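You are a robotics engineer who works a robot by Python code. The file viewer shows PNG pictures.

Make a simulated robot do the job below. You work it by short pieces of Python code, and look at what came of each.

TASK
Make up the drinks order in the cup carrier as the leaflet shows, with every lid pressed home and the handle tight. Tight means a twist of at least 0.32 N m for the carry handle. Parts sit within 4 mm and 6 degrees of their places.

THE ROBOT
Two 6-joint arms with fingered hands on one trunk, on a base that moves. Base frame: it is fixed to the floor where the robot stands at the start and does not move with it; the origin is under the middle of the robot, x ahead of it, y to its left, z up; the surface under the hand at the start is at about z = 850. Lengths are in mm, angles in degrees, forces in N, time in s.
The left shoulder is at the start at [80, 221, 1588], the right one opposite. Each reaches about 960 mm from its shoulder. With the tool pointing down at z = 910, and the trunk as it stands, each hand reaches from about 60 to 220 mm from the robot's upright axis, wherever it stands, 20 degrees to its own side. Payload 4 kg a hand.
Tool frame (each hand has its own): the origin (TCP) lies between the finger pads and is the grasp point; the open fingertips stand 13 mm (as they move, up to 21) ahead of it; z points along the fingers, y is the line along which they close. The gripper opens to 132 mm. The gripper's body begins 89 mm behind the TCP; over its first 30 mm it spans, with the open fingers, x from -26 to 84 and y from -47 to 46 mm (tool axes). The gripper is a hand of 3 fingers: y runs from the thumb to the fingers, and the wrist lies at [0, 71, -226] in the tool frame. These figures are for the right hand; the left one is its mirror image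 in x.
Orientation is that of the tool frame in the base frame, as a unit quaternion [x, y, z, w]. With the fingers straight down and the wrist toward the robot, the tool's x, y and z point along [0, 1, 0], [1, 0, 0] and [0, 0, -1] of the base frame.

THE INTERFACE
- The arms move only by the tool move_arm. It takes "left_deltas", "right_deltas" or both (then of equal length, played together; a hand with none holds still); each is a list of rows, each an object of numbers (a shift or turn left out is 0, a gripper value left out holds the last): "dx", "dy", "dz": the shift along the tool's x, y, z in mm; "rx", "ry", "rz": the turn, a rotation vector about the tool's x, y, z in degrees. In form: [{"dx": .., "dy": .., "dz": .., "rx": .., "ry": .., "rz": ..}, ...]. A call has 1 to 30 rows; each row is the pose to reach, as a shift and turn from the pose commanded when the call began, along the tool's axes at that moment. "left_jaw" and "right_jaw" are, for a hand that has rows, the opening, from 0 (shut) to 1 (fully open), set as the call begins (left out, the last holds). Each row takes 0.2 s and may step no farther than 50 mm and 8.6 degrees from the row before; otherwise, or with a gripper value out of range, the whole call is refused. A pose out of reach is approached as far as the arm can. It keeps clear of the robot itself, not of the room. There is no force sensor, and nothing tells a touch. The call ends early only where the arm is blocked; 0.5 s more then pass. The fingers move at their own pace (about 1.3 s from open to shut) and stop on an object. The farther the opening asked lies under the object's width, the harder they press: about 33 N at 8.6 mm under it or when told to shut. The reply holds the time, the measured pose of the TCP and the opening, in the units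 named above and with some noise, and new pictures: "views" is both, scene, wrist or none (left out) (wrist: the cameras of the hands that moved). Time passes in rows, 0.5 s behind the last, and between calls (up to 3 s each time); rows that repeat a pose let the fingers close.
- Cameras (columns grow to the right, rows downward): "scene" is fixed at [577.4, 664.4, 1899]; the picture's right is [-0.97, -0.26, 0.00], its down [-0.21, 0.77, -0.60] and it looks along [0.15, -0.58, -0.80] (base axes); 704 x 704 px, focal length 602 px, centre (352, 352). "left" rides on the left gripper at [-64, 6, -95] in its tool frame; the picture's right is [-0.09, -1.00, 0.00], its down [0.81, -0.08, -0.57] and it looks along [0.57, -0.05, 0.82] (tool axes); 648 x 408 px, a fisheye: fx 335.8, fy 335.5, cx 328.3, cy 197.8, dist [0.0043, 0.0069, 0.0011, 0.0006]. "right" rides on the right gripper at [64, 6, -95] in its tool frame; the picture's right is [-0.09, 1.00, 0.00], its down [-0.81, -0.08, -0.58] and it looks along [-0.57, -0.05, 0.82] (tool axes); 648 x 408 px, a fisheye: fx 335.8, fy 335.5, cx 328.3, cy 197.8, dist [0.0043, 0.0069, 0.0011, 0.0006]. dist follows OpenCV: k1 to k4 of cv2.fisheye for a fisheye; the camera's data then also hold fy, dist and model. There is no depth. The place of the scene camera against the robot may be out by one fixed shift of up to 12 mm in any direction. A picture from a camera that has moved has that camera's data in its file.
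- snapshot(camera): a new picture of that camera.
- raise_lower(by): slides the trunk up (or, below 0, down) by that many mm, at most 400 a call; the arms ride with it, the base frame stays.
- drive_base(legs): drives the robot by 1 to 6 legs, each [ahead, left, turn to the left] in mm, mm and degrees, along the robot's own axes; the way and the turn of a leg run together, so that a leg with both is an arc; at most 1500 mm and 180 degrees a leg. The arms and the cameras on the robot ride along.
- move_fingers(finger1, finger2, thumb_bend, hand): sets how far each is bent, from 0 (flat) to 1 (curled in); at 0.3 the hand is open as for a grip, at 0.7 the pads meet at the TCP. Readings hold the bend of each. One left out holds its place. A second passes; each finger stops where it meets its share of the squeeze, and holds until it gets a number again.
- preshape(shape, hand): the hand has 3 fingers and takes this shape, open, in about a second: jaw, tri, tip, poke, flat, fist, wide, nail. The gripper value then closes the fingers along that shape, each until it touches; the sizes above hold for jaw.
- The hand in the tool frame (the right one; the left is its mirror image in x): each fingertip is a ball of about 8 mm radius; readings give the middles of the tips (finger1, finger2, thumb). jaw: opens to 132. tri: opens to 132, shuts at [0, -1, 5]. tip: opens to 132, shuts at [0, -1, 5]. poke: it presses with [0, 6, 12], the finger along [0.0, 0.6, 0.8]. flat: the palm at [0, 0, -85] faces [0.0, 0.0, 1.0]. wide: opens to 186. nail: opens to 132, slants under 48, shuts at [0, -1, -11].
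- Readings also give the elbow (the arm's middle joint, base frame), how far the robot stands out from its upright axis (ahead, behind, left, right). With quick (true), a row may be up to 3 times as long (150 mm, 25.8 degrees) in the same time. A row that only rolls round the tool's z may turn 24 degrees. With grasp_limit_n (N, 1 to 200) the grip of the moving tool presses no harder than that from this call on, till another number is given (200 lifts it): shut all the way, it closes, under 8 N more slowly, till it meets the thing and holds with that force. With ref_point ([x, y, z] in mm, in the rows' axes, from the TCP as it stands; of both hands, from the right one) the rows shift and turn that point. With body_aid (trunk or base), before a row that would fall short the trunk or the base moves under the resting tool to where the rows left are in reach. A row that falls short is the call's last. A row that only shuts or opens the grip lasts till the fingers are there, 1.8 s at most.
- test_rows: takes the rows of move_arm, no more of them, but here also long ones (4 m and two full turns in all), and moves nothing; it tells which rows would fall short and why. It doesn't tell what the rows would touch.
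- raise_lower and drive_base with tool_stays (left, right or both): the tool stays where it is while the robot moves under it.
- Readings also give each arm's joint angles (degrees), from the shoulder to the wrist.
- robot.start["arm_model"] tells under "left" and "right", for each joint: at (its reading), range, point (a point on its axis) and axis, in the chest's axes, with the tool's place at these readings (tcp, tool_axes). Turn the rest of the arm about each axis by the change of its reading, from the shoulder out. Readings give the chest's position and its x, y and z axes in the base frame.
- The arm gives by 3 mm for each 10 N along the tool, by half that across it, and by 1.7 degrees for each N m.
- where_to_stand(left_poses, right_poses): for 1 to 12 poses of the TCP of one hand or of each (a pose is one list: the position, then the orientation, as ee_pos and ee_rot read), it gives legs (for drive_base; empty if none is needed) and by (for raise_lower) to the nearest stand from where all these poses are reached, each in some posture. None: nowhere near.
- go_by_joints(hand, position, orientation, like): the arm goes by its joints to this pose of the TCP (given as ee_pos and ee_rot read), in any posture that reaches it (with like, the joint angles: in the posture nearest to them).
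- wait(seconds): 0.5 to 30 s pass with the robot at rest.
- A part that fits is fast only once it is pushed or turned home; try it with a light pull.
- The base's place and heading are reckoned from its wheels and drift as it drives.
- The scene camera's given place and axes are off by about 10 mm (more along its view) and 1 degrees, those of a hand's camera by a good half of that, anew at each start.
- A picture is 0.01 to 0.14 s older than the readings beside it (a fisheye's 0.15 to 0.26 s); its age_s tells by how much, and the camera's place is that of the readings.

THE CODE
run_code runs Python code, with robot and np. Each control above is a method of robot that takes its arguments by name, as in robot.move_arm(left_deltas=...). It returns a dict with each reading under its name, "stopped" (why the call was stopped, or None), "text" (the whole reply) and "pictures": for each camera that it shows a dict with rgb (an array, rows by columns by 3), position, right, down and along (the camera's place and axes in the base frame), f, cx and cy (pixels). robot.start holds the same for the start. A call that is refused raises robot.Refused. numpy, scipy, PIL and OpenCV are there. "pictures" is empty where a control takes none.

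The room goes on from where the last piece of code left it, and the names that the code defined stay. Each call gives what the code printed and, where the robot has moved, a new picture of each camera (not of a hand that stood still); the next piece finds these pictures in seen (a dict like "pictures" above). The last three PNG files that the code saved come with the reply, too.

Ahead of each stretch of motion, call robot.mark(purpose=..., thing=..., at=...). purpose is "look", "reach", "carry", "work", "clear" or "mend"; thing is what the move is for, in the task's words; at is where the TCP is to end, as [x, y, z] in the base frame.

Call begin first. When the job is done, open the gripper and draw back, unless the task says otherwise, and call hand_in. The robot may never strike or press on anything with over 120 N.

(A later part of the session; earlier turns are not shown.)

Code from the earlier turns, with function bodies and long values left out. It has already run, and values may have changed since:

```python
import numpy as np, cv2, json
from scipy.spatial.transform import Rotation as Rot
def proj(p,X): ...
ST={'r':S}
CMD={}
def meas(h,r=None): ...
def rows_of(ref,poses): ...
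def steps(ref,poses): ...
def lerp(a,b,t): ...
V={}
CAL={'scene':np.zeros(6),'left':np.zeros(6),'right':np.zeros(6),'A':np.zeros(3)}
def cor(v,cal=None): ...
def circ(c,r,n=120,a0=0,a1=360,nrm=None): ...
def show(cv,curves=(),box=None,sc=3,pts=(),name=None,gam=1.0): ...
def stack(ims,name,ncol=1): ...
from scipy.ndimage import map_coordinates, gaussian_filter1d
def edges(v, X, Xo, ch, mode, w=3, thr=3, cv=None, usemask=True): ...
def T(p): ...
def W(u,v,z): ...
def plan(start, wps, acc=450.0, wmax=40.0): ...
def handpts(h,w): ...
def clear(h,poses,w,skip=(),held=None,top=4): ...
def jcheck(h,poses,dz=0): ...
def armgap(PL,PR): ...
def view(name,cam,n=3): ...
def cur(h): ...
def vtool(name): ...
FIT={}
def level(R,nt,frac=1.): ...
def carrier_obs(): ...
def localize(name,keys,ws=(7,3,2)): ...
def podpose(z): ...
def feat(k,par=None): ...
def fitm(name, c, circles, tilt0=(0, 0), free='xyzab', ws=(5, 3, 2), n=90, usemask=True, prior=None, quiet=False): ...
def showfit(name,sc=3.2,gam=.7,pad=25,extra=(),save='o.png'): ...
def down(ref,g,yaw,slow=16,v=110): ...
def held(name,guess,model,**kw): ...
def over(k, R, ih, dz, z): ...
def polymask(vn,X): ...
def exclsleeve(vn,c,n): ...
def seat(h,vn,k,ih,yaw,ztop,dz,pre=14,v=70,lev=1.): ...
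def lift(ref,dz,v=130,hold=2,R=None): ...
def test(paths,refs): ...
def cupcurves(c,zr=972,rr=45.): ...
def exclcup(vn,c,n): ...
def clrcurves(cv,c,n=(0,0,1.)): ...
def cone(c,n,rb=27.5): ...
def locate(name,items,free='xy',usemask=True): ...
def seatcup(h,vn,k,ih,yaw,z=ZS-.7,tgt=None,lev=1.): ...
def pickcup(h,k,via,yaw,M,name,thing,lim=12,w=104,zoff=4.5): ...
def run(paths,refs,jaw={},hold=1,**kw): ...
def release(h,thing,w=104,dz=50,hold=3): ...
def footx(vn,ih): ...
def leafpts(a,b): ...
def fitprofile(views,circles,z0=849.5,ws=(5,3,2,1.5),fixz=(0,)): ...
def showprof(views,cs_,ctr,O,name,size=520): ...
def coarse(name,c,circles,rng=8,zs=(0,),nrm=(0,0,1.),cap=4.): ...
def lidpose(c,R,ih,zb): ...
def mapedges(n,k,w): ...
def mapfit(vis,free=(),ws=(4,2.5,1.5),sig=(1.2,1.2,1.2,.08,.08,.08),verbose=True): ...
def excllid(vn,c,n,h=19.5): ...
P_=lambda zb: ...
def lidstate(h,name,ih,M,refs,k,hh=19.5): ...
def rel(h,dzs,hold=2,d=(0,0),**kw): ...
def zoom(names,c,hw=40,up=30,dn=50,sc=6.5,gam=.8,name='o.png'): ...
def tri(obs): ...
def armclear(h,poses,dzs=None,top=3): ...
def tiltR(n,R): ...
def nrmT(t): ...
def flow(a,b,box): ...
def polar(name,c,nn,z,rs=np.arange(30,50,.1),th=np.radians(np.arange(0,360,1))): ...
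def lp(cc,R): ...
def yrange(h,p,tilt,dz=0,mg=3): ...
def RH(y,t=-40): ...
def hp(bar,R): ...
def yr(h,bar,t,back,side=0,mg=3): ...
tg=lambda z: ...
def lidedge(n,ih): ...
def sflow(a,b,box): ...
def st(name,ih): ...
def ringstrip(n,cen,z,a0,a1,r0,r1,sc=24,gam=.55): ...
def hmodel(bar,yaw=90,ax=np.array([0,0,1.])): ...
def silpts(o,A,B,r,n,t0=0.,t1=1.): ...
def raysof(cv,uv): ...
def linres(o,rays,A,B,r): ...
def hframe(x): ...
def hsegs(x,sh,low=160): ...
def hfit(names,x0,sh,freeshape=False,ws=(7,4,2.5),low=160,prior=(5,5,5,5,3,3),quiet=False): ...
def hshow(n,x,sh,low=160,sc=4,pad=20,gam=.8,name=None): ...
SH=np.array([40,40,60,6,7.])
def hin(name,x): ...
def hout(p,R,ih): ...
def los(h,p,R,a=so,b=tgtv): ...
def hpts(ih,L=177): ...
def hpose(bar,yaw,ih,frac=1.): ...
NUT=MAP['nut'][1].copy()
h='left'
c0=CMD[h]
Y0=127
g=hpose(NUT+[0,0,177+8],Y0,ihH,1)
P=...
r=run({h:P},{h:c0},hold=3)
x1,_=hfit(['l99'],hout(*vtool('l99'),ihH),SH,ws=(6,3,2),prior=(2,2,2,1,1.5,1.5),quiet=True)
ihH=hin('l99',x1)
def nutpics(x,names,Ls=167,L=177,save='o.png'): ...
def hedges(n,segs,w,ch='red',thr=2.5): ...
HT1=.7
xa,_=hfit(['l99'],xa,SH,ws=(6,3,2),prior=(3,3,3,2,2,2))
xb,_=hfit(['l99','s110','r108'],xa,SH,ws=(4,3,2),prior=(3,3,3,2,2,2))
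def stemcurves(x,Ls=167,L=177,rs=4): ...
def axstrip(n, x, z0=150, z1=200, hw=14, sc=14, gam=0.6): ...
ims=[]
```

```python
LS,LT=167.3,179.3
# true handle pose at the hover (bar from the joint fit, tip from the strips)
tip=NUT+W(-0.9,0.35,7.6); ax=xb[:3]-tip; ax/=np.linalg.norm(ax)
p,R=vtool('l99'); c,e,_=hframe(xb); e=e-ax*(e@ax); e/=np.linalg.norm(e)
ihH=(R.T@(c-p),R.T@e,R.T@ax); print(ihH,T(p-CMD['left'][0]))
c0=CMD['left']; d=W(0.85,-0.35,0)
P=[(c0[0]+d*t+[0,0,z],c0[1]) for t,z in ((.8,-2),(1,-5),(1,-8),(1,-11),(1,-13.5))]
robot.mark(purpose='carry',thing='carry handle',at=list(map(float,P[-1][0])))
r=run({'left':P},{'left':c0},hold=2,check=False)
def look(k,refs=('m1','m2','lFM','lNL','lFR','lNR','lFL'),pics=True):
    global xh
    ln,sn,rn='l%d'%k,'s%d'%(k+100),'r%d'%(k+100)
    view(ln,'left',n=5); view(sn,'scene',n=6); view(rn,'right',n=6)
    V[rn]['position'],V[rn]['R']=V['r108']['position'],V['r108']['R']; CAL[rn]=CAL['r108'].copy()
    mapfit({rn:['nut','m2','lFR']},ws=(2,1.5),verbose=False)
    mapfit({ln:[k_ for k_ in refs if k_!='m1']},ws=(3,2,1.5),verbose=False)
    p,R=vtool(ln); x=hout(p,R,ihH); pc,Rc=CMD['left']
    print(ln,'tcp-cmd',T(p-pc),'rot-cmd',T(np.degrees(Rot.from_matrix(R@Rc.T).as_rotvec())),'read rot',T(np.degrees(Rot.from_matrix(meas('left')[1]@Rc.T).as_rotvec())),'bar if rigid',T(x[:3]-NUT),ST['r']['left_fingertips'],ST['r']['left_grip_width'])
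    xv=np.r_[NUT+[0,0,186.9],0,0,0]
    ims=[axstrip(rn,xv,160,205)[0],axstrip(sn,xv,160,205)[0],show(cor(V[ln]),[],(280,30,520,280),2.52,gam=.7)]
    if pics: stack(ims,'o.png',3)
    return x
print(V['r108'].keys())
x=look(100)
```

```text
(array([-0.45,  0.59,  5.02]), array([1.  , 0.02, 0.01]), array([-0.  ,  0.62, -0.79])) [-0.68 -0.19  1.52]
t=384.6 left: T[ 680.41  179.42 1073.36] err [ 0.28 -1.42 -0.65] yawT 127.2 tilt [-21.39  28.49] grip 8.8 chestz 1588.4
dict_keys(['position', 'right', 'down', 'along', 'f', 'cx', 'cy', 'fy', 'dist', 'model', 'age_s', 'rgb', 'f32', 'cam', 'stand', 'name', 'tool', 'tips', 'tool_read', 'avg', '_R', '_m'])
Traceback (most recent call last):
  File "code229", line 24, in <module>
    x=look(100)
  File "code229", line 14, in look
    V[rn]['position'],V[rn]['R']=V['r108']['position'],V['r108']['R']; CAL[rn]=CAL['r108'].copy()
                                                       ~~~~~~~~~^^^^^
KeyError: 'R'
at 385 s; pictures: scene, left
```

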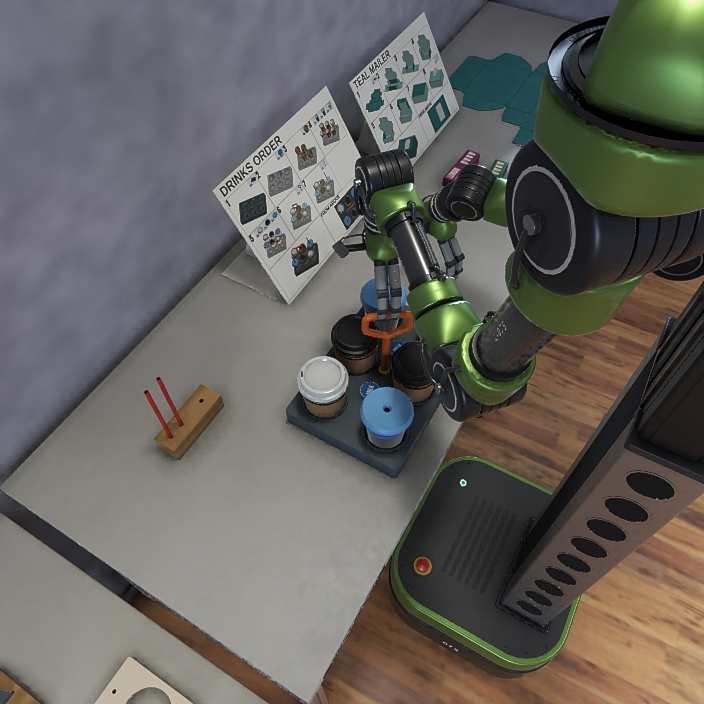

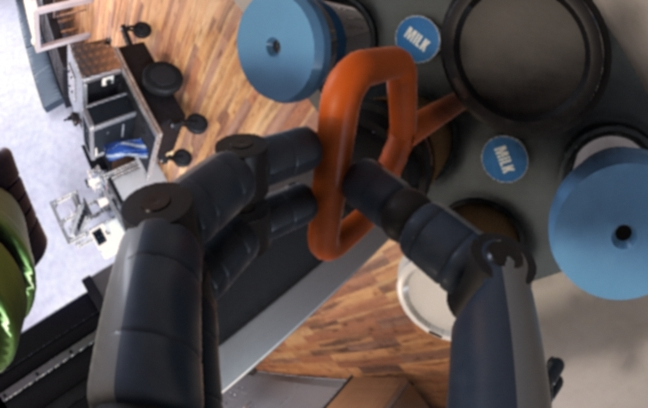

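```python
def look(k,refs=('m2','lFM','lNL','lFR','lNR','lFL'),pics=True):
    ln,sn,rn='l%d'%k,'s%d'%(k+100),'r%d'%(k+100)
    view(ln,'left',n=5); view(sn,'scene',n=6); view(rn,'right',n=6)
    for key in ('position','right','down','along','_R'):
        if key in V['r108']: V[rn][key]=V['r108'][key]
    CAL[rn]=CAL['r108'].copy()
    mapfit({ln:list(refs)},ws=(3,2,1.5),verbose=False)
    p,R=vtool(ln); x=hout(p,R,ihH); pc,Rc=CMD['left']
    print(ln,'tcp-cmd',T(p-pc),'rot-cmd',T(np.degrees(Rot.from_matrix(R@Rc.T).as_rotvec())),'read rot',T(np.degrees(Rot.from_matrix(meas('left')[1]@Rc.T).as_rotvec())),'bar if rigid',T(x[:3]-NUT),ST['r']['left_fingertips'],ST['r']['left_grip_width'])
    print('  carrier shift in right view',sflow('r108',rn,(430,290,485,325)))
    xv=np.r_[NUT+[0,0,186.9],0,0,0]
    ims=[axstrip(rn,xv,160,205)[0],axstrip(sn,xv,160,205)[0],show(cor(V[ln]),[],(280,30,520,280),2.52,gam=.7)]
    if pics: stack(ims,'o.png',3)
    return x
x=look(100)
print([sflow('l99','l100',b) for b in ((330,45,410,75),(305,215,345,262))])
```

```text
l100 tcp-cmd [-0.67  0.54  1.57] rot-cmd [-0.09 -0.05 -0.05] read rot [ 0.2  -0.04  0.09] bar if rigid [  1.12   0.73 173.45] [[-12.1, 12.1, 5.4], [12.4, 11.8, 4.6], [0.0, -12.1, 3.7]] 8.8
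  carrier shift in right view (array([-0.19, -0.05], dtype=float32), 0.993)
[(array([-2.05,  1.54], dtype=float32), 0.749), (array([-0.04,  0.04], dtype=float32), 0.995)]
at 385 s; pictures: o.png
```

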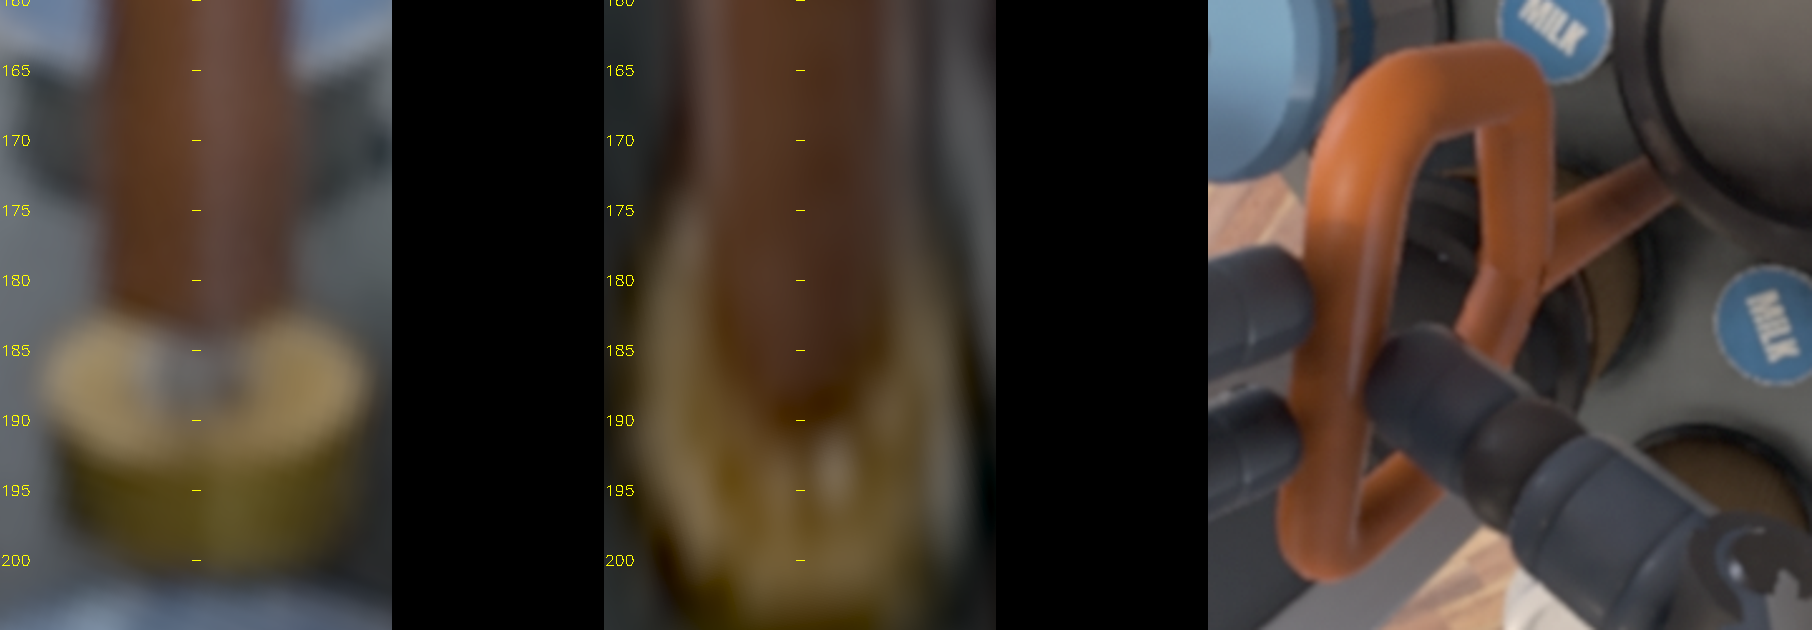

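```python
h='left'
robot.mark(purpose='work',thing='carry handle',at=list(map(float,CMD[h][0]+[0,0,-5])))
r=rel(h,[-2.6,-5],hold=2,d=(-0.6,-0.4))
x=look(101)
print([sflow('l100','l101',b) for b in ((330,60,380,110),(305,215,345,262))])
```

```text
t=385.6 left: T[ 681.19  179.43 1071.28] err [ 1.65 -1.01  2.27] yawT 127.2 tilt [-21.39  28.54] grip 8.6 chestz 1587.5
l101 tcp-cmd [0.58 0.62 3.59] rot-cmd [-0.06 -0.08 -0.08] read rot [ 0.15 -0.18  0.06] bar if rigid [  1.76   0.42 170.47] [[-12.1, 12.1, 5.4], [12.4, 11.8, 4.6], [-0.5, -10.5, 4.1]] 8.6
  carrier shift in right view (array([-0.2 , -0.24], dtype=float32), 0.984)
[(array([-2.17, -0.79], dtype=float32), 0.993), (array([-2.03,  0.16], dtype=float32), 0.964)]
at 386 s; pictures: scene, o.png
```

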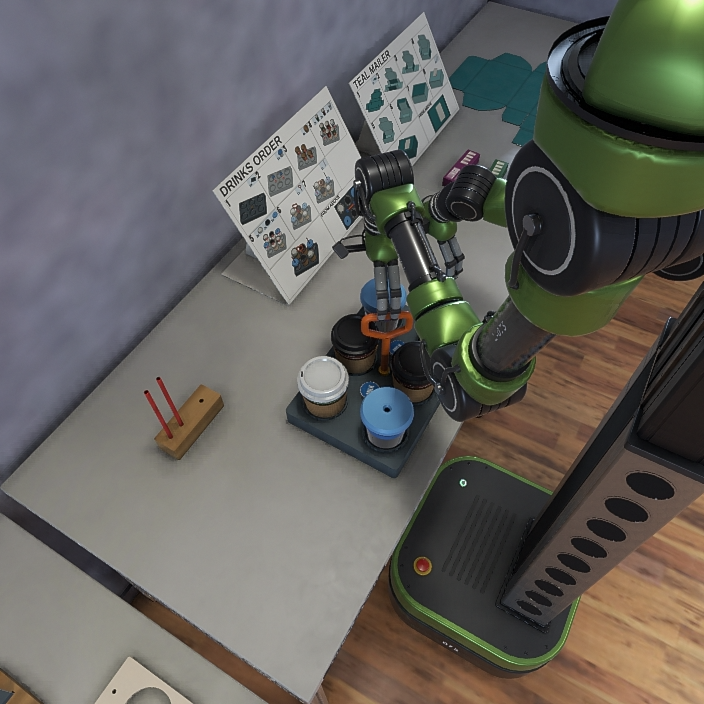

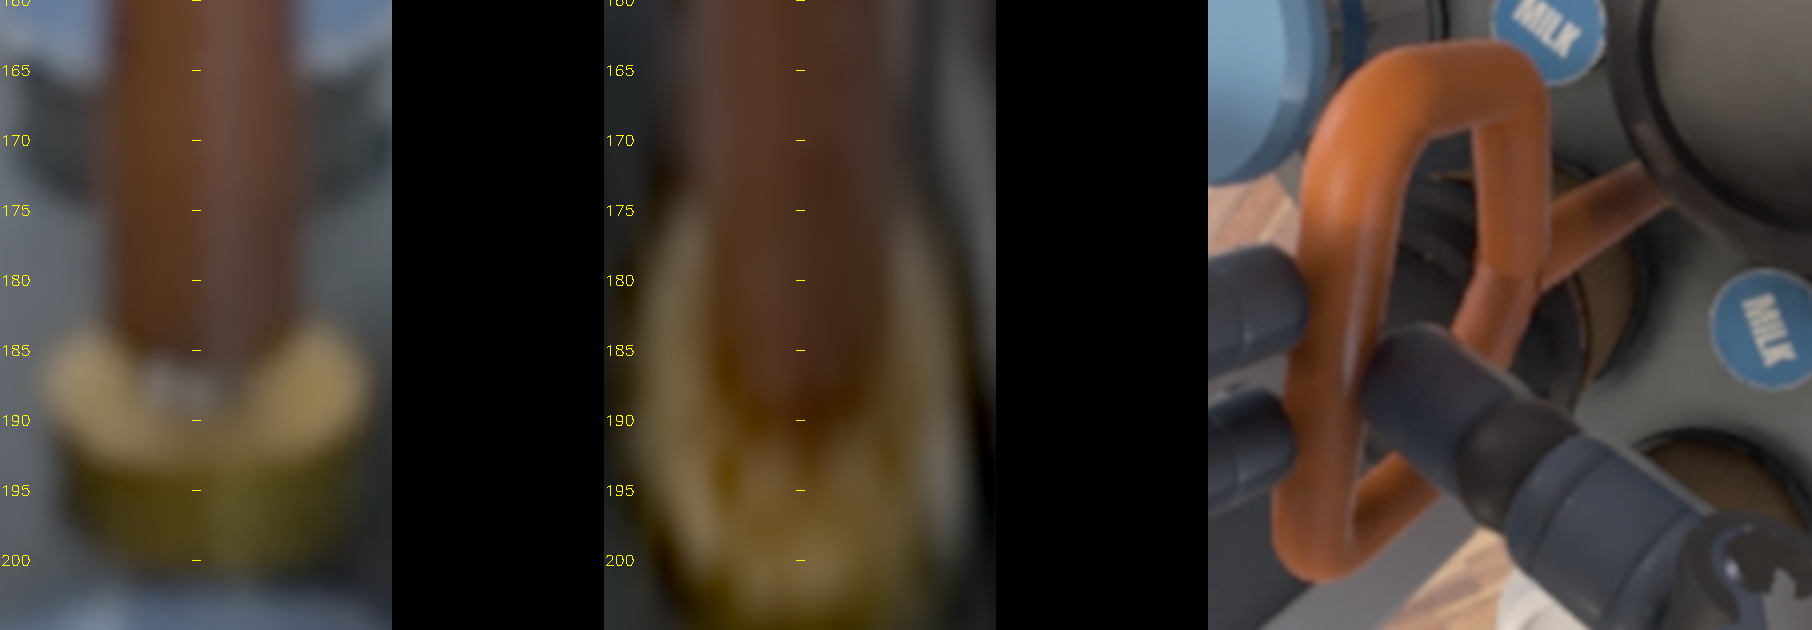

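```python
SC=dict(R0=CMD['left'][1].copy(),y0=127.,y=127.,off=W(-0.67,0.54,0),ih=ihH[0].copy())
def spose(y,z):
    R=Rot.from_euler('z',y-SC['y0'],degrees=True).as_matrix()@SC['R0']
    p=NUT-R@SC['ih']-SC['off']; p[2]=z; return p,R
def turn(dy,dz,step=8.4,hold=2,check=True,**kw):
    c0=CMD['left']; n=int(np.ceil(abs(dy)/step))+1; w=np.ones(n); w[0]=w[-1]=.5; f=np.cumsum(w)/w.sum()
    e0=c0[0]-spose(SC['y'],c0[0][2])[0]
    P=[(lambda pr:(pr[0]+e0*max(0,1-3*t),pr[1]))(spose(SC['y']+dy*t,c0[0][2]+dz*t)) for t in f]
    print(len(P),jcheck('left',P),'gap',armgap(P,[CMD['right']]))
    robot.mark(purpose='work',thing='carry handle',at=list(map(float,P[-1][0])))
    r=run({'left':P},{'left':c0},hold=hold,check=check,**kw); SC['y']+=dy; return r
r=turn(-110,-0.3)
x=look(102)
print([sflow('l101','l102',b) for b in ((330,60,380,110),(305,215,345,262))])
```

```text
15 margin 5 maxstep 8 elbow z 1211 q [ -50.  -12.    0.  121.    2. -110.   67.] gap 46
t=389.1 left: T[ 672.18  181.55 1070.98] err [-1.5  -1.06  2.27] yawT 17.5 tilt [34.13 10.67] grip 9.1 chestz 1587.6
l102 tcp-cmd [-2.07 -0.15  3.17] rot-cmd [-0.15 -0.38  1.01] read rot [-0.15 -0.22  0.46] bar if rigid [ -1.39  -0.64 169.77] [[-11.8, 13.1, 5.1], [11.8, 11.8, 3.9], [-0.5, -10.5, 4.1]] 9.1
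  carrier shift in right view (array([-1.52, -0.06], dtype=float32), 0.914)
[(array([-6.07, -2.14], dtype=float32), 0.971), (array([1.68, 2.61], dtype=float32), 0.53)]
at 389 s; pictures: scene, left, o.png
```

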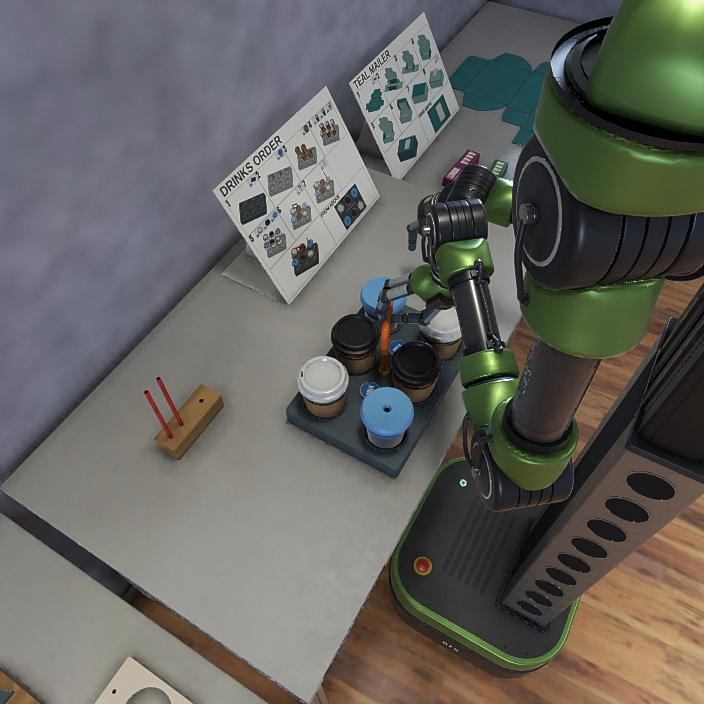

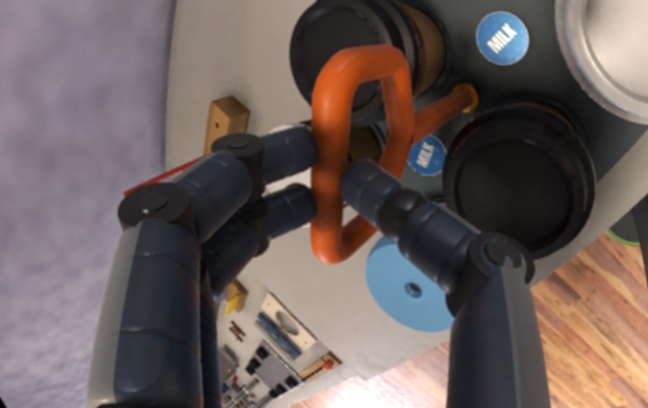

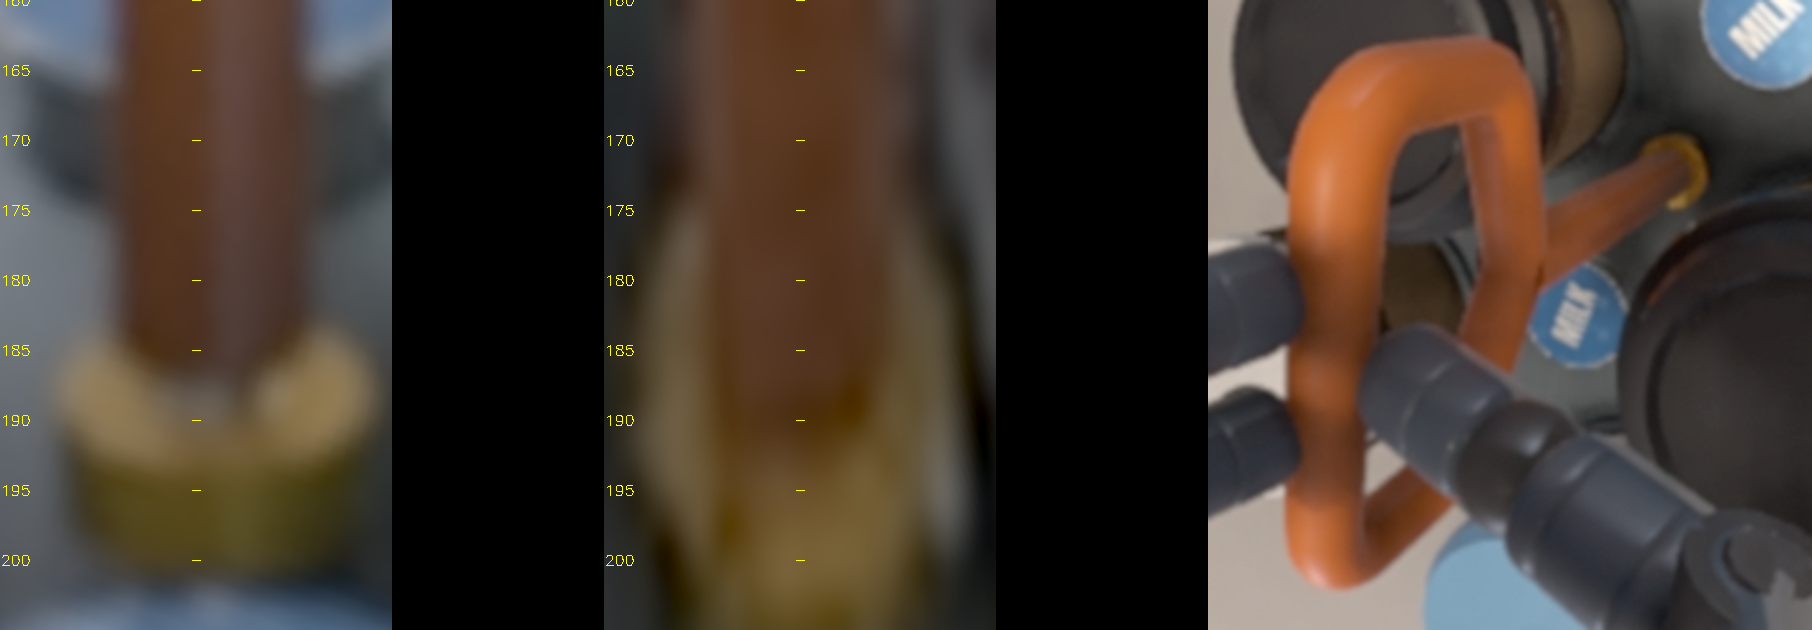

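```python
def carrier_move(a,b):
    return [sflow(a,b,bx) for bx in ((282,402,305,432),(380,455,410,478),(362,392,412,440),(300,357,345,400),(150,425,185,460))]
print(carrier_move('s110','s202')); print(carrier_move('s110','s201'))
print('right view',[sflow('r108','r202',b) for b in ((250,215,300,280),(545,115,590,175),(150,310,205,350),(345,380,385,405))])
HT1=.9
def hstate(k,x0):
    x,_=hfit(['l%d'%k,'s%d'%(k+100)],x0,SH,ws=(7,4,2.5),prior=(2,2,2,6,1,1),quiet=True)
    pc,Rc=CMD['left']; yc=hout(pc,Rc,ihH)[3]; yt=hout(*vtool('l%d'%k),ihH)[3]
    print('bar-nut',T(x[:3]-NUT),'heading',round(x[3],1),'lag vs cmd',round((x[3]-yc+180)%360-180,2),'lag in hand',round((x[3]-yt+180)%360-180,2),'lean',np.degrees(T(hframe(x)[2])[:2]))
    return x
x101=hstate(101,hout(*vtool('l101'),ihH))
x0=hout(*vtool('l102'),ihH); x0[3]+=3; x102=hstate(102,x0)
hshow('l102',x102,SH,sc=4,name='o.png');
```

```text
[(array([-0.  ,  0.01], dtype=float32), 1.0), None, (array([ 0.24, -0.22], dtype=float32), 0.821), (array([ 0.  , -0.01], dtype=float32), 0.999), (array([0.01, 0.01], dtype=float32), 0.998)]
[(array([ 0.01, -0.02], dtype=float32), 1.0), (array([0.09, 0.03], dtype=float32), 0.99), (array([ 0.01, -0.03], dtype=float32), 1.0), (array([ 0.02, -0.  ], dtype=float32), 1.0), (array([-0.01, -0.01], dtype=float32), 1.0)]
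right view [(array([-0.72, -0.65], dtype=float32), 0.995), (array([-0.87, -0.11], dtype=float32), 0.996), (array([-0.54, -0.86], dtype=float32), 0.873), (array([-1.03, -1.35], dtype=float32), 0.669)]
bar-nut [  0.62   1.5  169.07] heading -143.4 lag vs cmd 110.9 lag in hand 0.98 lean [-0.4   0.03]
bar-nut [ -1.9   -1.56 172.18] heading 110.7 lag vs cmd 4.98 lag in hand 3.97 lean [-0.77 -0.5 ]
at 389 s; pictures: o.png
```

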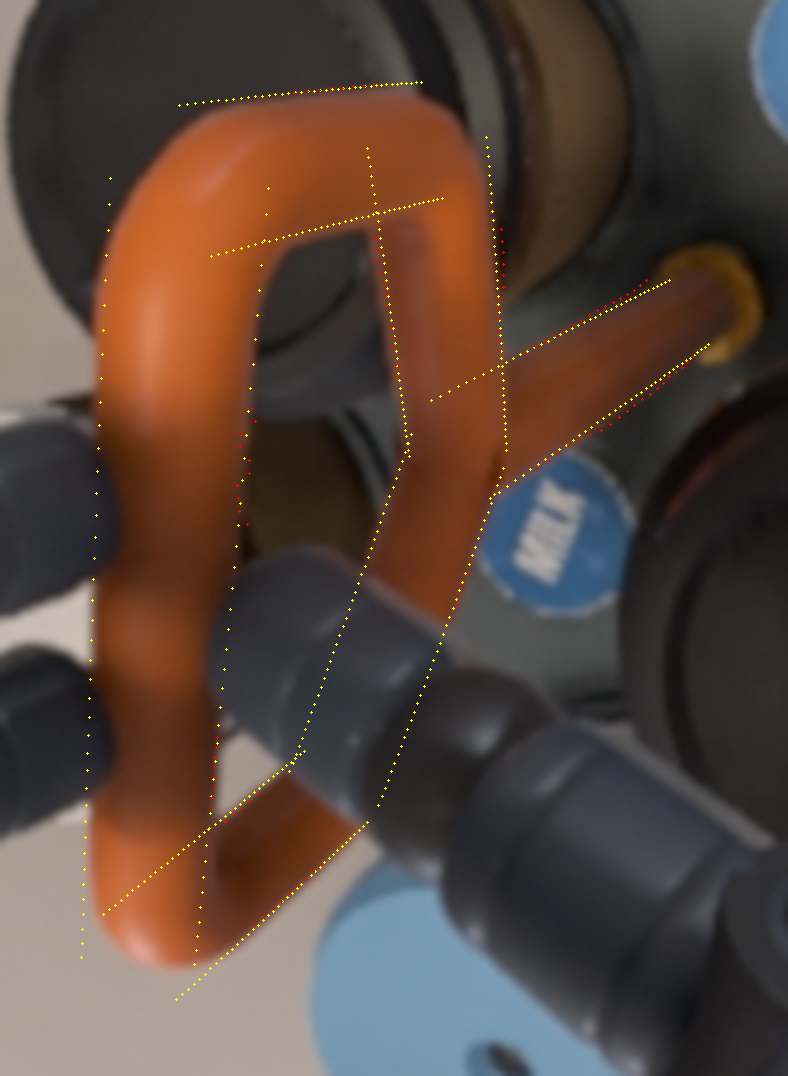

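```python
def gapof(rn):
    xv=np.r_[NUT+[0,0,186.9],0,0,0]; im,f,*_=axstrip(rn,xv,175,205); z=np.linspace(175,205,f.shape[0]); pr=f[:,14*14-25:14*14+25].mean(1)
    b=pr[:,2]/pr.sum(1); g=gaussian_filter1d(b,6,order=1); m=(z>182)&(z<190.5); ze=z[m][np.argmax(g[m])]
    y=gaussian_filter1d(pr[:,0],6,order=1); m=(z>191)&(z<196); zn=z[m][np.argmin(y[m])]
    return round(ze,2),round(zn,2),round(zn-ze-1.8,2)
def look(k,refs=('m2','lFM','lNL','lFR','lNR','lFL'),prev=None):
    ln,sn,rn='l%d'%k,'s%d'%(k+100),'r%d'%(k+100)
    view(ln,'left',n=5); view(sn,'scene',n=6); view(rn,'right',n=8)
    mapfit({rn:['m2','lFR']},ws=(3,2,1.5),verbose=False)
    mapfit({ln:list(refs)},ws=(3,2,1.5),verbose=False)
    p,R=vtool(ln); x=hout(p,R,ihH); pc,Rc=CMD['left']
    print(ln,'tcp-cmd',T(p-pc),'rot-cmd',T(np.degrees(Rot.from_matrix(R@Rc.T).as_rotvec())),'read rot',T(np.degrees(Rot.from_matrix(meas('left')[1]@Rc.T).as_rotvec())),'bar if rigid',T(x[:3]-NUT),ST['r']['left_fingertips'],ST['r']['left_grip_width'])
    print('  carrier',[None if s is None else s[0] for s in carrier_move('s110',sn)][:4],'gap',gapof(rn))
    xv=np.r_[NUT+[0,0,186.9],0,0,0]
    stack([axstrip(prev or rn,xv,160,205)[0],axstrip(rn,xv,160,205)[0],show(cor(V[ln]),[],(280,30,520,280),2.52,gam=.7)],'o.png',3)
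    return x
for n in ('r200','r201','r202'): mapfit({n:['m2','lFR']},ws=(3,2,1.5),verbose=False); print(n,gapof(n))
SC['off']=W(-1.3,0.2,0)
r=turn(-125,-0.7)
x=look(103,prev='r202'); x[3]+=4; x103=hstate(103,x)
```

```text
r200 (np.float64(183.52), np.float64(193.19), np.float64(7.87))
r201 (np.float64(185.53), np.float64(193.26), np.float64(5.93))
r202 (np.float64(186.17), np.float64(193.33), np.float64(5.36))
16 margin 5 maxstep 11 elbow z 1211 q [ -21.   -7.    0.  116.   -2. -109.  -88.] gap 78
t=392.9 left: T[ 677.71  189.28 1069.95] err [-1.68  2.45  1.95] yawT -107.8 tilt [-10.95 -33.95] grip 11.0 chestz 1586.8
l103 tcp-cmd [-1.98  1.63  3.45] rot-cmd [-0.04  0.12  0.68] read rot [-0.02  0.16  0.27] bar if rigid [ -0.65   1.41 169.34] [[-11.9, 12.7, 4.3], [11.9, 11.1, 4.0], [-0.4, -10.7, 2.5]] 11.0
  carrier [array([-0.01, -0.11], dtype=float32), array([-7.45,  3.35], dtype=float32), None, array([0.31, 1.26], dtype=float32)] gap (np.float64(186.6), np.float64(193.11), np.float64(4.72))
bar-nut [ -1.52   2.7  171.64] heading -13.7 lag vs cmd 5.67 lag in hand 4.99 lean [-0.73  1.21]
at 393 s; pictures: scene, left, o.png
```

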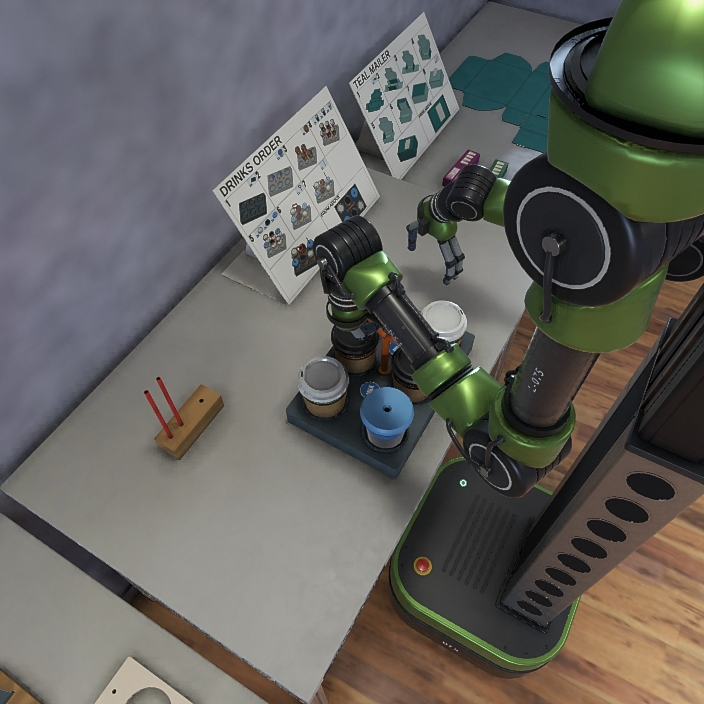

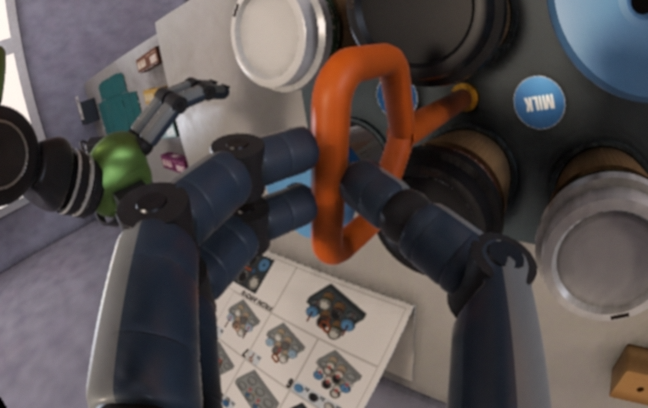

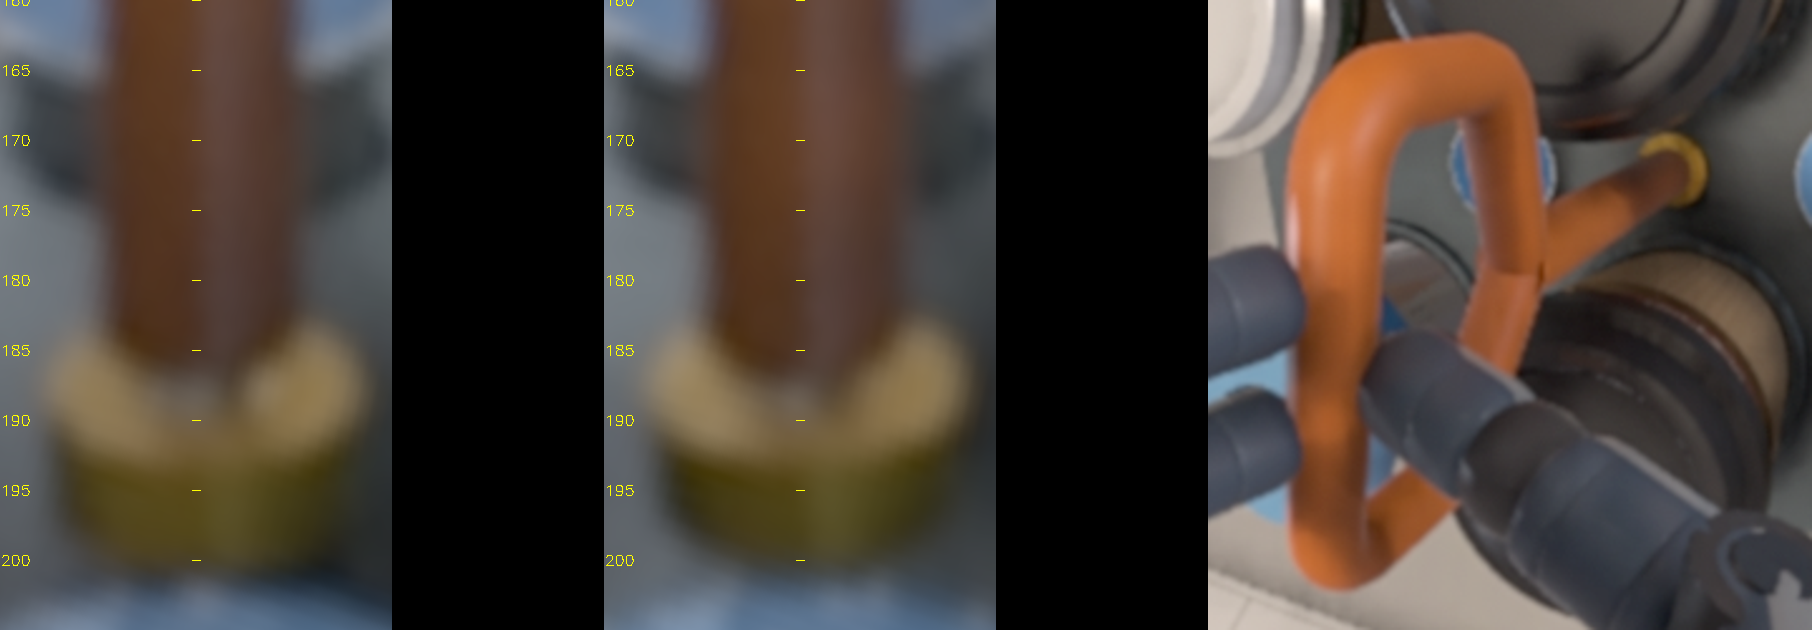

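```python
for y in (-195,-200,-205,-208): print(y,jcheck('left',[spose(yy,CMD['left'][0][2]) for yy in np.linspace(SC['y'],y,12)]))
SC['off']=W(-1.3,1.0,0)
r=turn(-95,-0.5)
x=look(104,prev='r203'); x[3]+=4; x104=hstate(104,x)
```

```text
-195 margin 6 maxstep 8 elbow z 1210 q [ -32.    8.    0.   99.   -0. -106. -164.]
-200 margin 4 maxstep 8 elbow z 1210 q [ -33.    8.    0.   99.   -0. -106. -168.]
-205 margin 0 maxstep 9 elbow z 1210 q [ -34.    9.    0.   99.   -0. -106. -172.]
-208 margin -2 maxstep 9 elbow z 1210 q [ -35.    9.    0.   99.    0. -106. -174.]
13 margin 2 maxstep 8 elbow z 1210 q [ -34.    8.    0.   99.   -0. -106. -170.] gap 128
t=395.9 left: T[ 681.82  182.25 1069.66] err [0.84 1.29 2.16] yawT 157.2 tilt [-33.1  13.9] grip 10.2 chestz 1587.1
l104 tcp-cmd [0.48 2.78 3.7 ] rot-cmd [-0.08  0.33  1.08] read rot [0.3  0.19 0.13] bar if rigid [  1.72   1.71 169.1 ] [[-12.0, 13.3, 4.5], [11.9, 11.7, 4.0], [-0.4, -10.7, 2.5]] 10.2
  carrier [array([-0.01, -0.07], dtype=float32), array([-0.3,  0.8], dtype=float32), array([-0.33,  0.57], dtype=float32), array([ 0.09, -0.  ], dtype=float32)] gap (np.float64(186.74), np.float64(193.04), np.float64(4.5))
bar-nut [  1.35   2.45 169.74] heading -107.1 lag vs cmd 7.23 lag in hand 6.15 lean [0.45 0.18]
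at 396 s; pictures: scene, left, o.png
```

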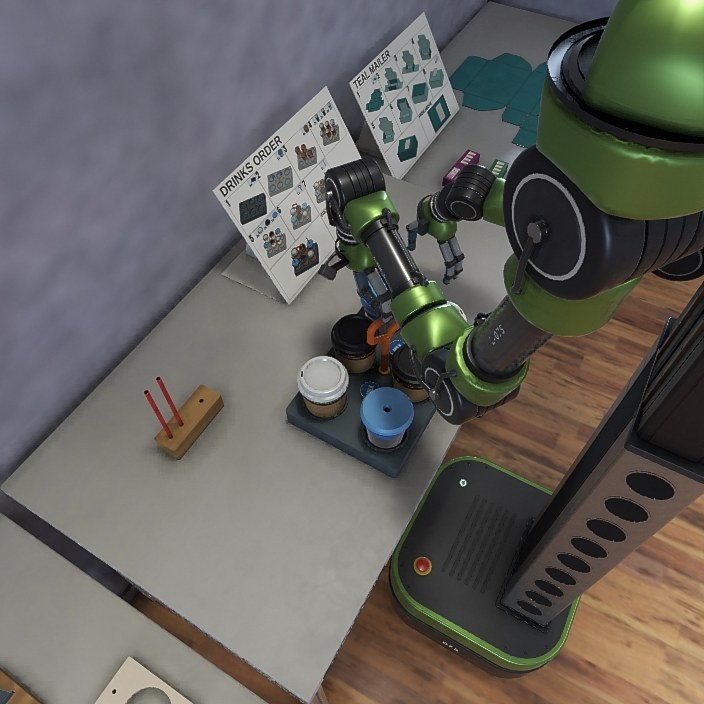

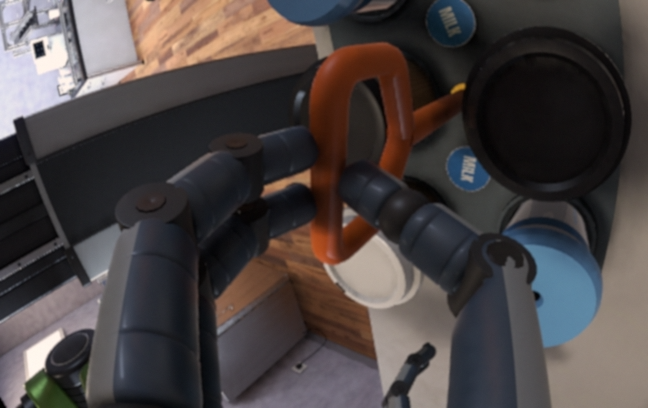

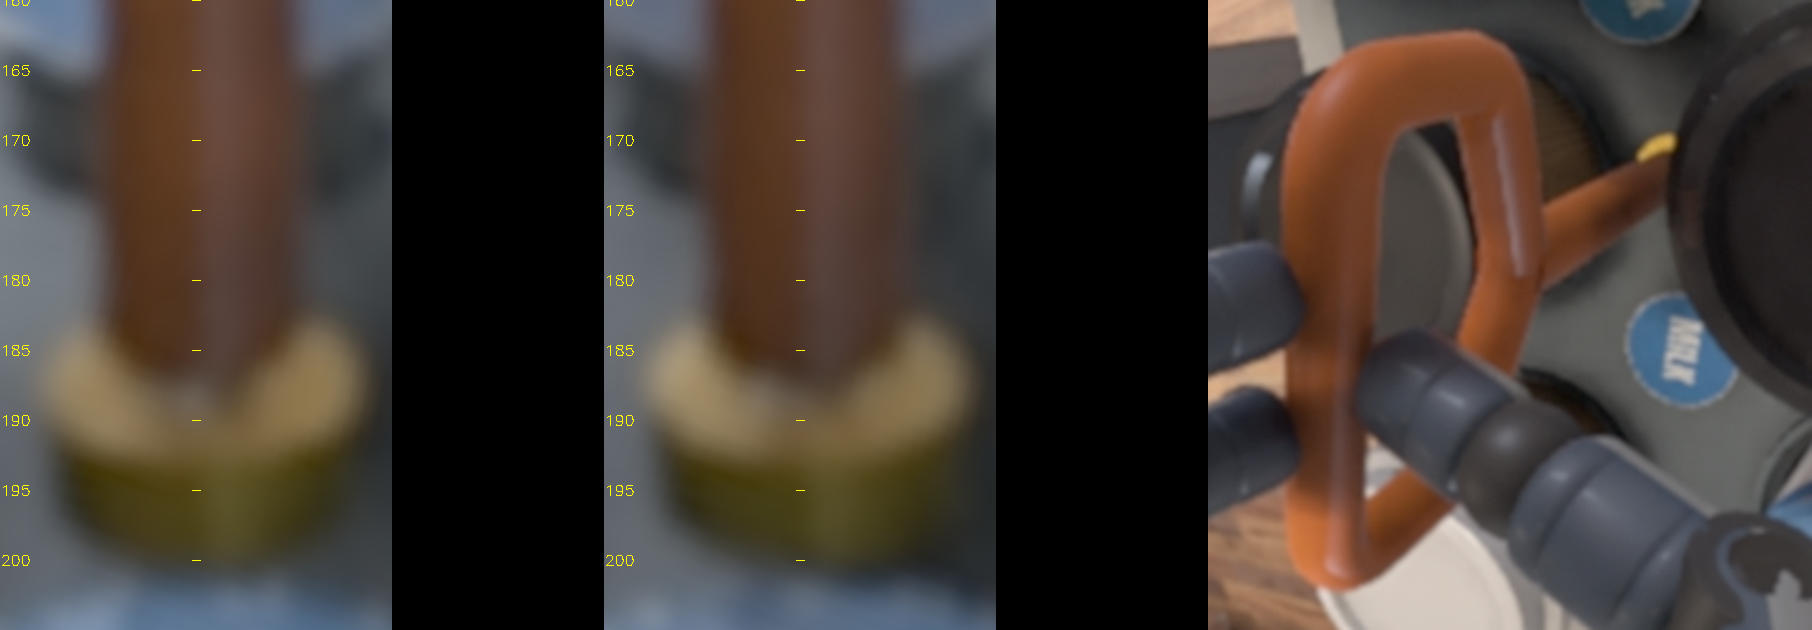

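```python
def hgap(poses,w,x):
    P_,r_=handpts('left',w); dense=[poses[0]]+[lerp(a,b,t) for a,b in zip(poses,poses[1:]) for t in (.25,.5,.75,1)]
    Q=np.vstack([np.linspace(A,B,30) for A,B,*_ in hsegs(x,SH)]); out=[]
    for p,R in dense: out.append((np.linalg.norm((p+P_@R.T)[:,None]-Q[None],axis=2).min(1)-r_-6).min())
    return np.array(out)[::4].round(1),round(min(out),1)
IHB=np.array([0.2,0.5,4.6])
def gpose(yaw,zbar,off,back=0.,up=0.,lean=0.):
    R=Rot.from_euler('z',yaw-SC['y0'],degrees=True).as_matrix()@SC['R0']
    R=Rot.from_rotvec(np.radians(lean)*W(-.55,-.83,0)).as_matrix()@R
    return NUT+[0,0,zbar+up]-R@(IHB+[0,0,back])-off,R
def rewind(y1,zbar,off,UP=24,BACK=17,LEAN=5):
    c0=CMD['left']; y0=SC['y']; e0=c0[0]-gpose(y0,zbar,off)[0]
    dy=y1-y0; n=int(np.ceil(abs(dy)/8.3))+1; w=np.ones(n); w[0]=w[-1]=.5; f=np.cumsum(w)/w.sum()
    K=[(y0,.45,.0),(y0,.9,.45)]+[(y0+dy*t,1,.9 if i in (0,n-1) else 1) for i,t in enumerate(f)]+[(y1,.9,.45),(y1,.5,.08),(y1,.15,0),(y1,0,0)]
    P=[]
    for i,(y,b,u_) in enumerate(K):
        s=min(i+1,len(K)-1-i-1); l=LEAN*np.clip((min(i,len(K)-3-i))/4,0,1)
        p,R=gpose(y,zbar,off,BACK*b,UP*u_,l); P.append((p+e0*max(0,1-(i+1)/2),R))
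    return P
hd=x104[3]; y1=hd+180-(hout(*gpose(0,170,W(0,0,0)),ihH)[3]); print(y1)
xn=np.r_[NUT+[0,0,170],hd,0,0]; OFF=W(-0.7,0.4,1.2)
for LEAN in (0,4,-4):
    P=rewind(y1,170,OFF,LEAN=LEAN); print(LEAN,len(P),jcheck('left',P),hgap([(p+OFF,R) for p,R in P],32,xn),armgap(P,[CMD['right']]))
```

```text
-15.77290449470658
0 30 margin -2 maxstep 12 elbow z 1211 q [ -43.  -17.    0.  126.    1. -110.   27.] (array([ 8.3, 15.3, 21.3, 22.5, 21.9, 20.8, 19.4, 17.6, 15.6, 13.5, 11.4,  9.7,  8.4,  7.8,  8. ,  9. , 10.6, 12.5, 14.6, 16.7, 18.6, 20.2, 21.5, 22.3, 22.7,
       21.3, 15.4, 11.2,  9.4,  9.3]), np.float64(7.8)) 113
4 30 margin 2 maxstep 12 elbow z 1211 q [ -43.  -17.    0.  126.    1. -110.   27.] (array([ 8.3, 15.5, 21.9, 23.5, 23.1, 21.9, 20.4, 18.5, 16.3, 14.1, 11.8,  9.8,  8.2,  7.3,  7.2,  7.9,  9.3, 11.2, 13.2, 15.2, 17.2, 18.8, 20.1, 21. , 21.7,
       20.7, 15.2, 11.2,  9.4,  9.3]), np.float64(7.2)) 113
-4 30 margin -7 maxstep 12 elbow z 1211 q [ -43.  -17.    0.  126.    1. -110.   27.] (array([ 8.3, 15.1, 20.7, 21.6, 20.7, 19.7, 18.3, 16.7, 14.8, 12.9, 11. ,  9.6,  8.6,  8.3,  8.8, 10. , 11.8, 13.8, 15.9, 18.1, 20. , 21.6, 22.8, 23.6, 23.6,
       21.9, 15.5, 11.2,  9.4,  9.3]), np.float64(8.3)) 111
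at 396 s; pictures: none, as the robot has not moved
```

```python
y1=-16.7
P=rewind(y1,170,OFF,LEAN=4.5); print(len(P),jcheck('left',P),test({'left':P},{'left':CMD['left']}))
```

```text
30 margin 2 maxstep 12 elbow z 1211 q [ -43.  -17.    0.  126.    1. -110.   26.] left hand would fall short: row 25, 26, 27, 28, 29, 30 (row 25: joint 5, 6 at its end (1 is at the shoulder); short by 2.0 mm and 173.0 degrees; another posture of the arm reaches the last pose; with body_aid the robot looks for a place from which the rows are in reach)
at 396 s; pictures: scene
```

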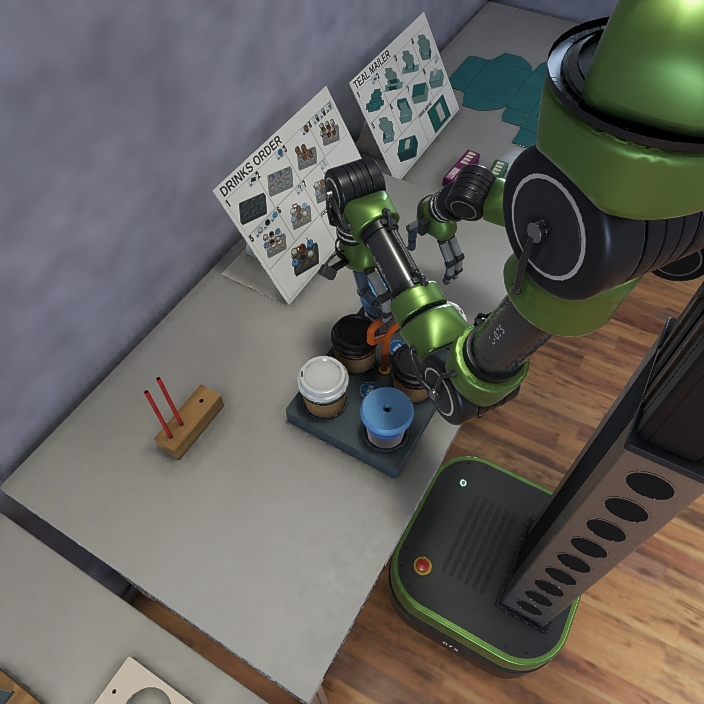

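```python
_rows0=rows_of
def rows_of(ref,poses):
    rows=_rows0(ref,poses); prev=np.zeros(3)
    for r_ in rows:
        rv=np.array([r_.get('rx',0),r_.get('ry',0),r_.get('rz',0)],float); n=np.linalg.norm(rv)
        if n>90:
            alt=rv*(1-360/n)
            if np.linalg.norm(alt-prev)<np.linalg.norm(rv-prev): rv=alt; r_['rx'],r_['ry'],r_['rz']=[round(float(a),3) for a in rv]
        prev=rv
    return rows
def rewind(y1,zbar,off,UP=24,BACK=17,LEAN=4.5):
    c0=CMD['left']; y0=SC['y']; e0=c0[0]-gpose(y0,zbar,off)[0]
    dy=y1-y0; n=int(np.ceil(abs(dy)/8.3))+1; w=np.ones(n); w[0]=w[-1]=.5; f=np.cumsum(w)/w.sum()
    uu=lambda i:{0:.5,1:.85}.get(min(i,n-1-i),1)
    K=[(y0,.12,.0),(y0,.6,.1)]+[(y0+dy*t,1,uu(i)) for i,t in enumerate(f)]+[(y1,.6,.1),(y1,.2,0),(y1,0,0)]
    P=[]
    for i,(y,b,u_) in enumerate(K):
        l=LEAN*np.clip((min(i,len(K)-3-i))/4,0,1)
        p,R=gpose(y,zbar,off,BACK*b,UP*u_,l); P.append((p+e0*max(0,1-(i+1)/2),R))
    return P
P=rewind(y1,170,OFF); print(len(P),steps(CMD['left'],P),jcheck('left',P),hgap([(p+OFF,R) for p,R in P],32,xn)[1],test({'left':P},{'left':CMD['left']}))
```

```text
29 (np.float64(15.744127484595799), np.float64(8.176958490178414)) margin 2 maxstep 12 elbow z 1211 q [ -43.  -17.    0.  126.    1. -110.   26.] 7.1 ok
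at 396 s; pictures: scene
```

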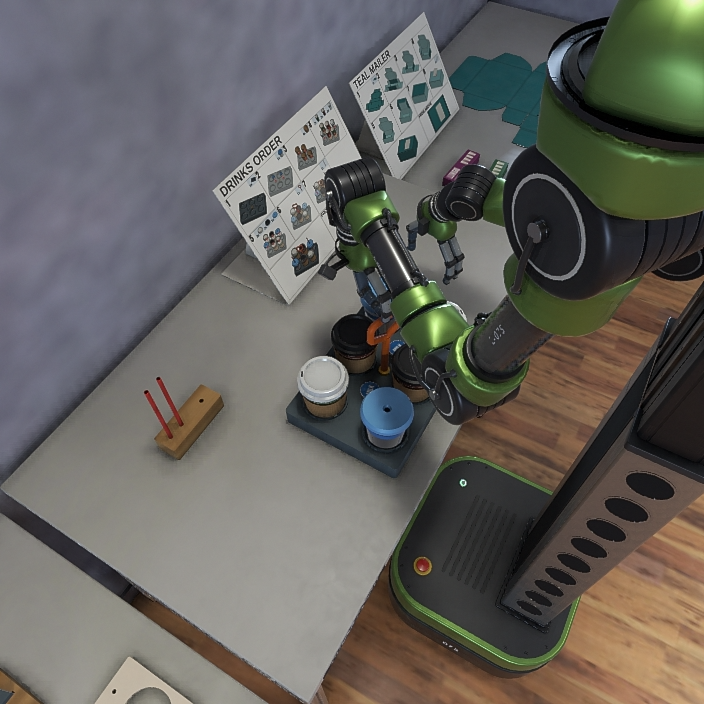

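```python
robot.mark(purpose='reach',thing='carry handle',at=list(map(float,P[-1][0])))
r=run({'left':P},{'left':CMD['left']},jaw={'left':32},hold=1,check=False); SC['y']=y1
x=look(105,prev='r204')
x105=hstate(105,np.r_[NUT+[0,0,170],x[3],0,0]); print('in hand',hin('l105',x105))
xl,_=hfit(['l105'],x105,SH,ws=(4,2.5),prior=(1,1,1,3,.3,.3),quiet=True); print('in hand, own camera',hin('l105',xl),T(xl[:3]-NUT),xl[3:])
hshow('l105',xl,SH,sc=4,name='p.png');
```

```text
t=402.4 left: T[ 672.83  183.6  1069.73] err [-1.26 -0.5  -0.91] yawT -16.5 tilt [ 34.06 -10.22] grip 32.9 chestz 1588.0
l105 tcp-cmd [-1.03  0.81  0.42] rot-cmd [-0.18  0.06  0.08] read rot [-0.16  0.06  0.13] bar if rigid [ -0.21  -0.32 168.94] [[-12.1, 23.8, 5.7], [11.5, 24.2, 5.5], [-0.1, -24.6, 3.8]] 32.9
  carrier [array([-0.01, -0.05], dtype=float32), None, array([ 0.12, -0.16], dtype=float32), array([ 0.07, -0.06], dtype=float32)] gap (np.float64(186.89), np.float64(193.19), np.float64(4.5))
bar-nut [ -2.82  -0.78 171.12] heading 71.4 lag vs cmd -0.6 lag in hand -0.68 lean [-1.19 -0.27]
in hand (array([-1.65,  0.08,  1.84]), array([1.  , 0.03, 0.01]), array([-0.01,  0.61, -0.8 ]))
in hand, own camera (array([-1.79,  0.15,  1.26]), array([1.  , 0.04, 0.02]), array([-0.01,  0.61, -0.8 ])) [ -3.15  -0.83 171.62] [71.19 -0.24 -1.09]
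at 402 s; pictures: scene, left, o.png, p.png
```

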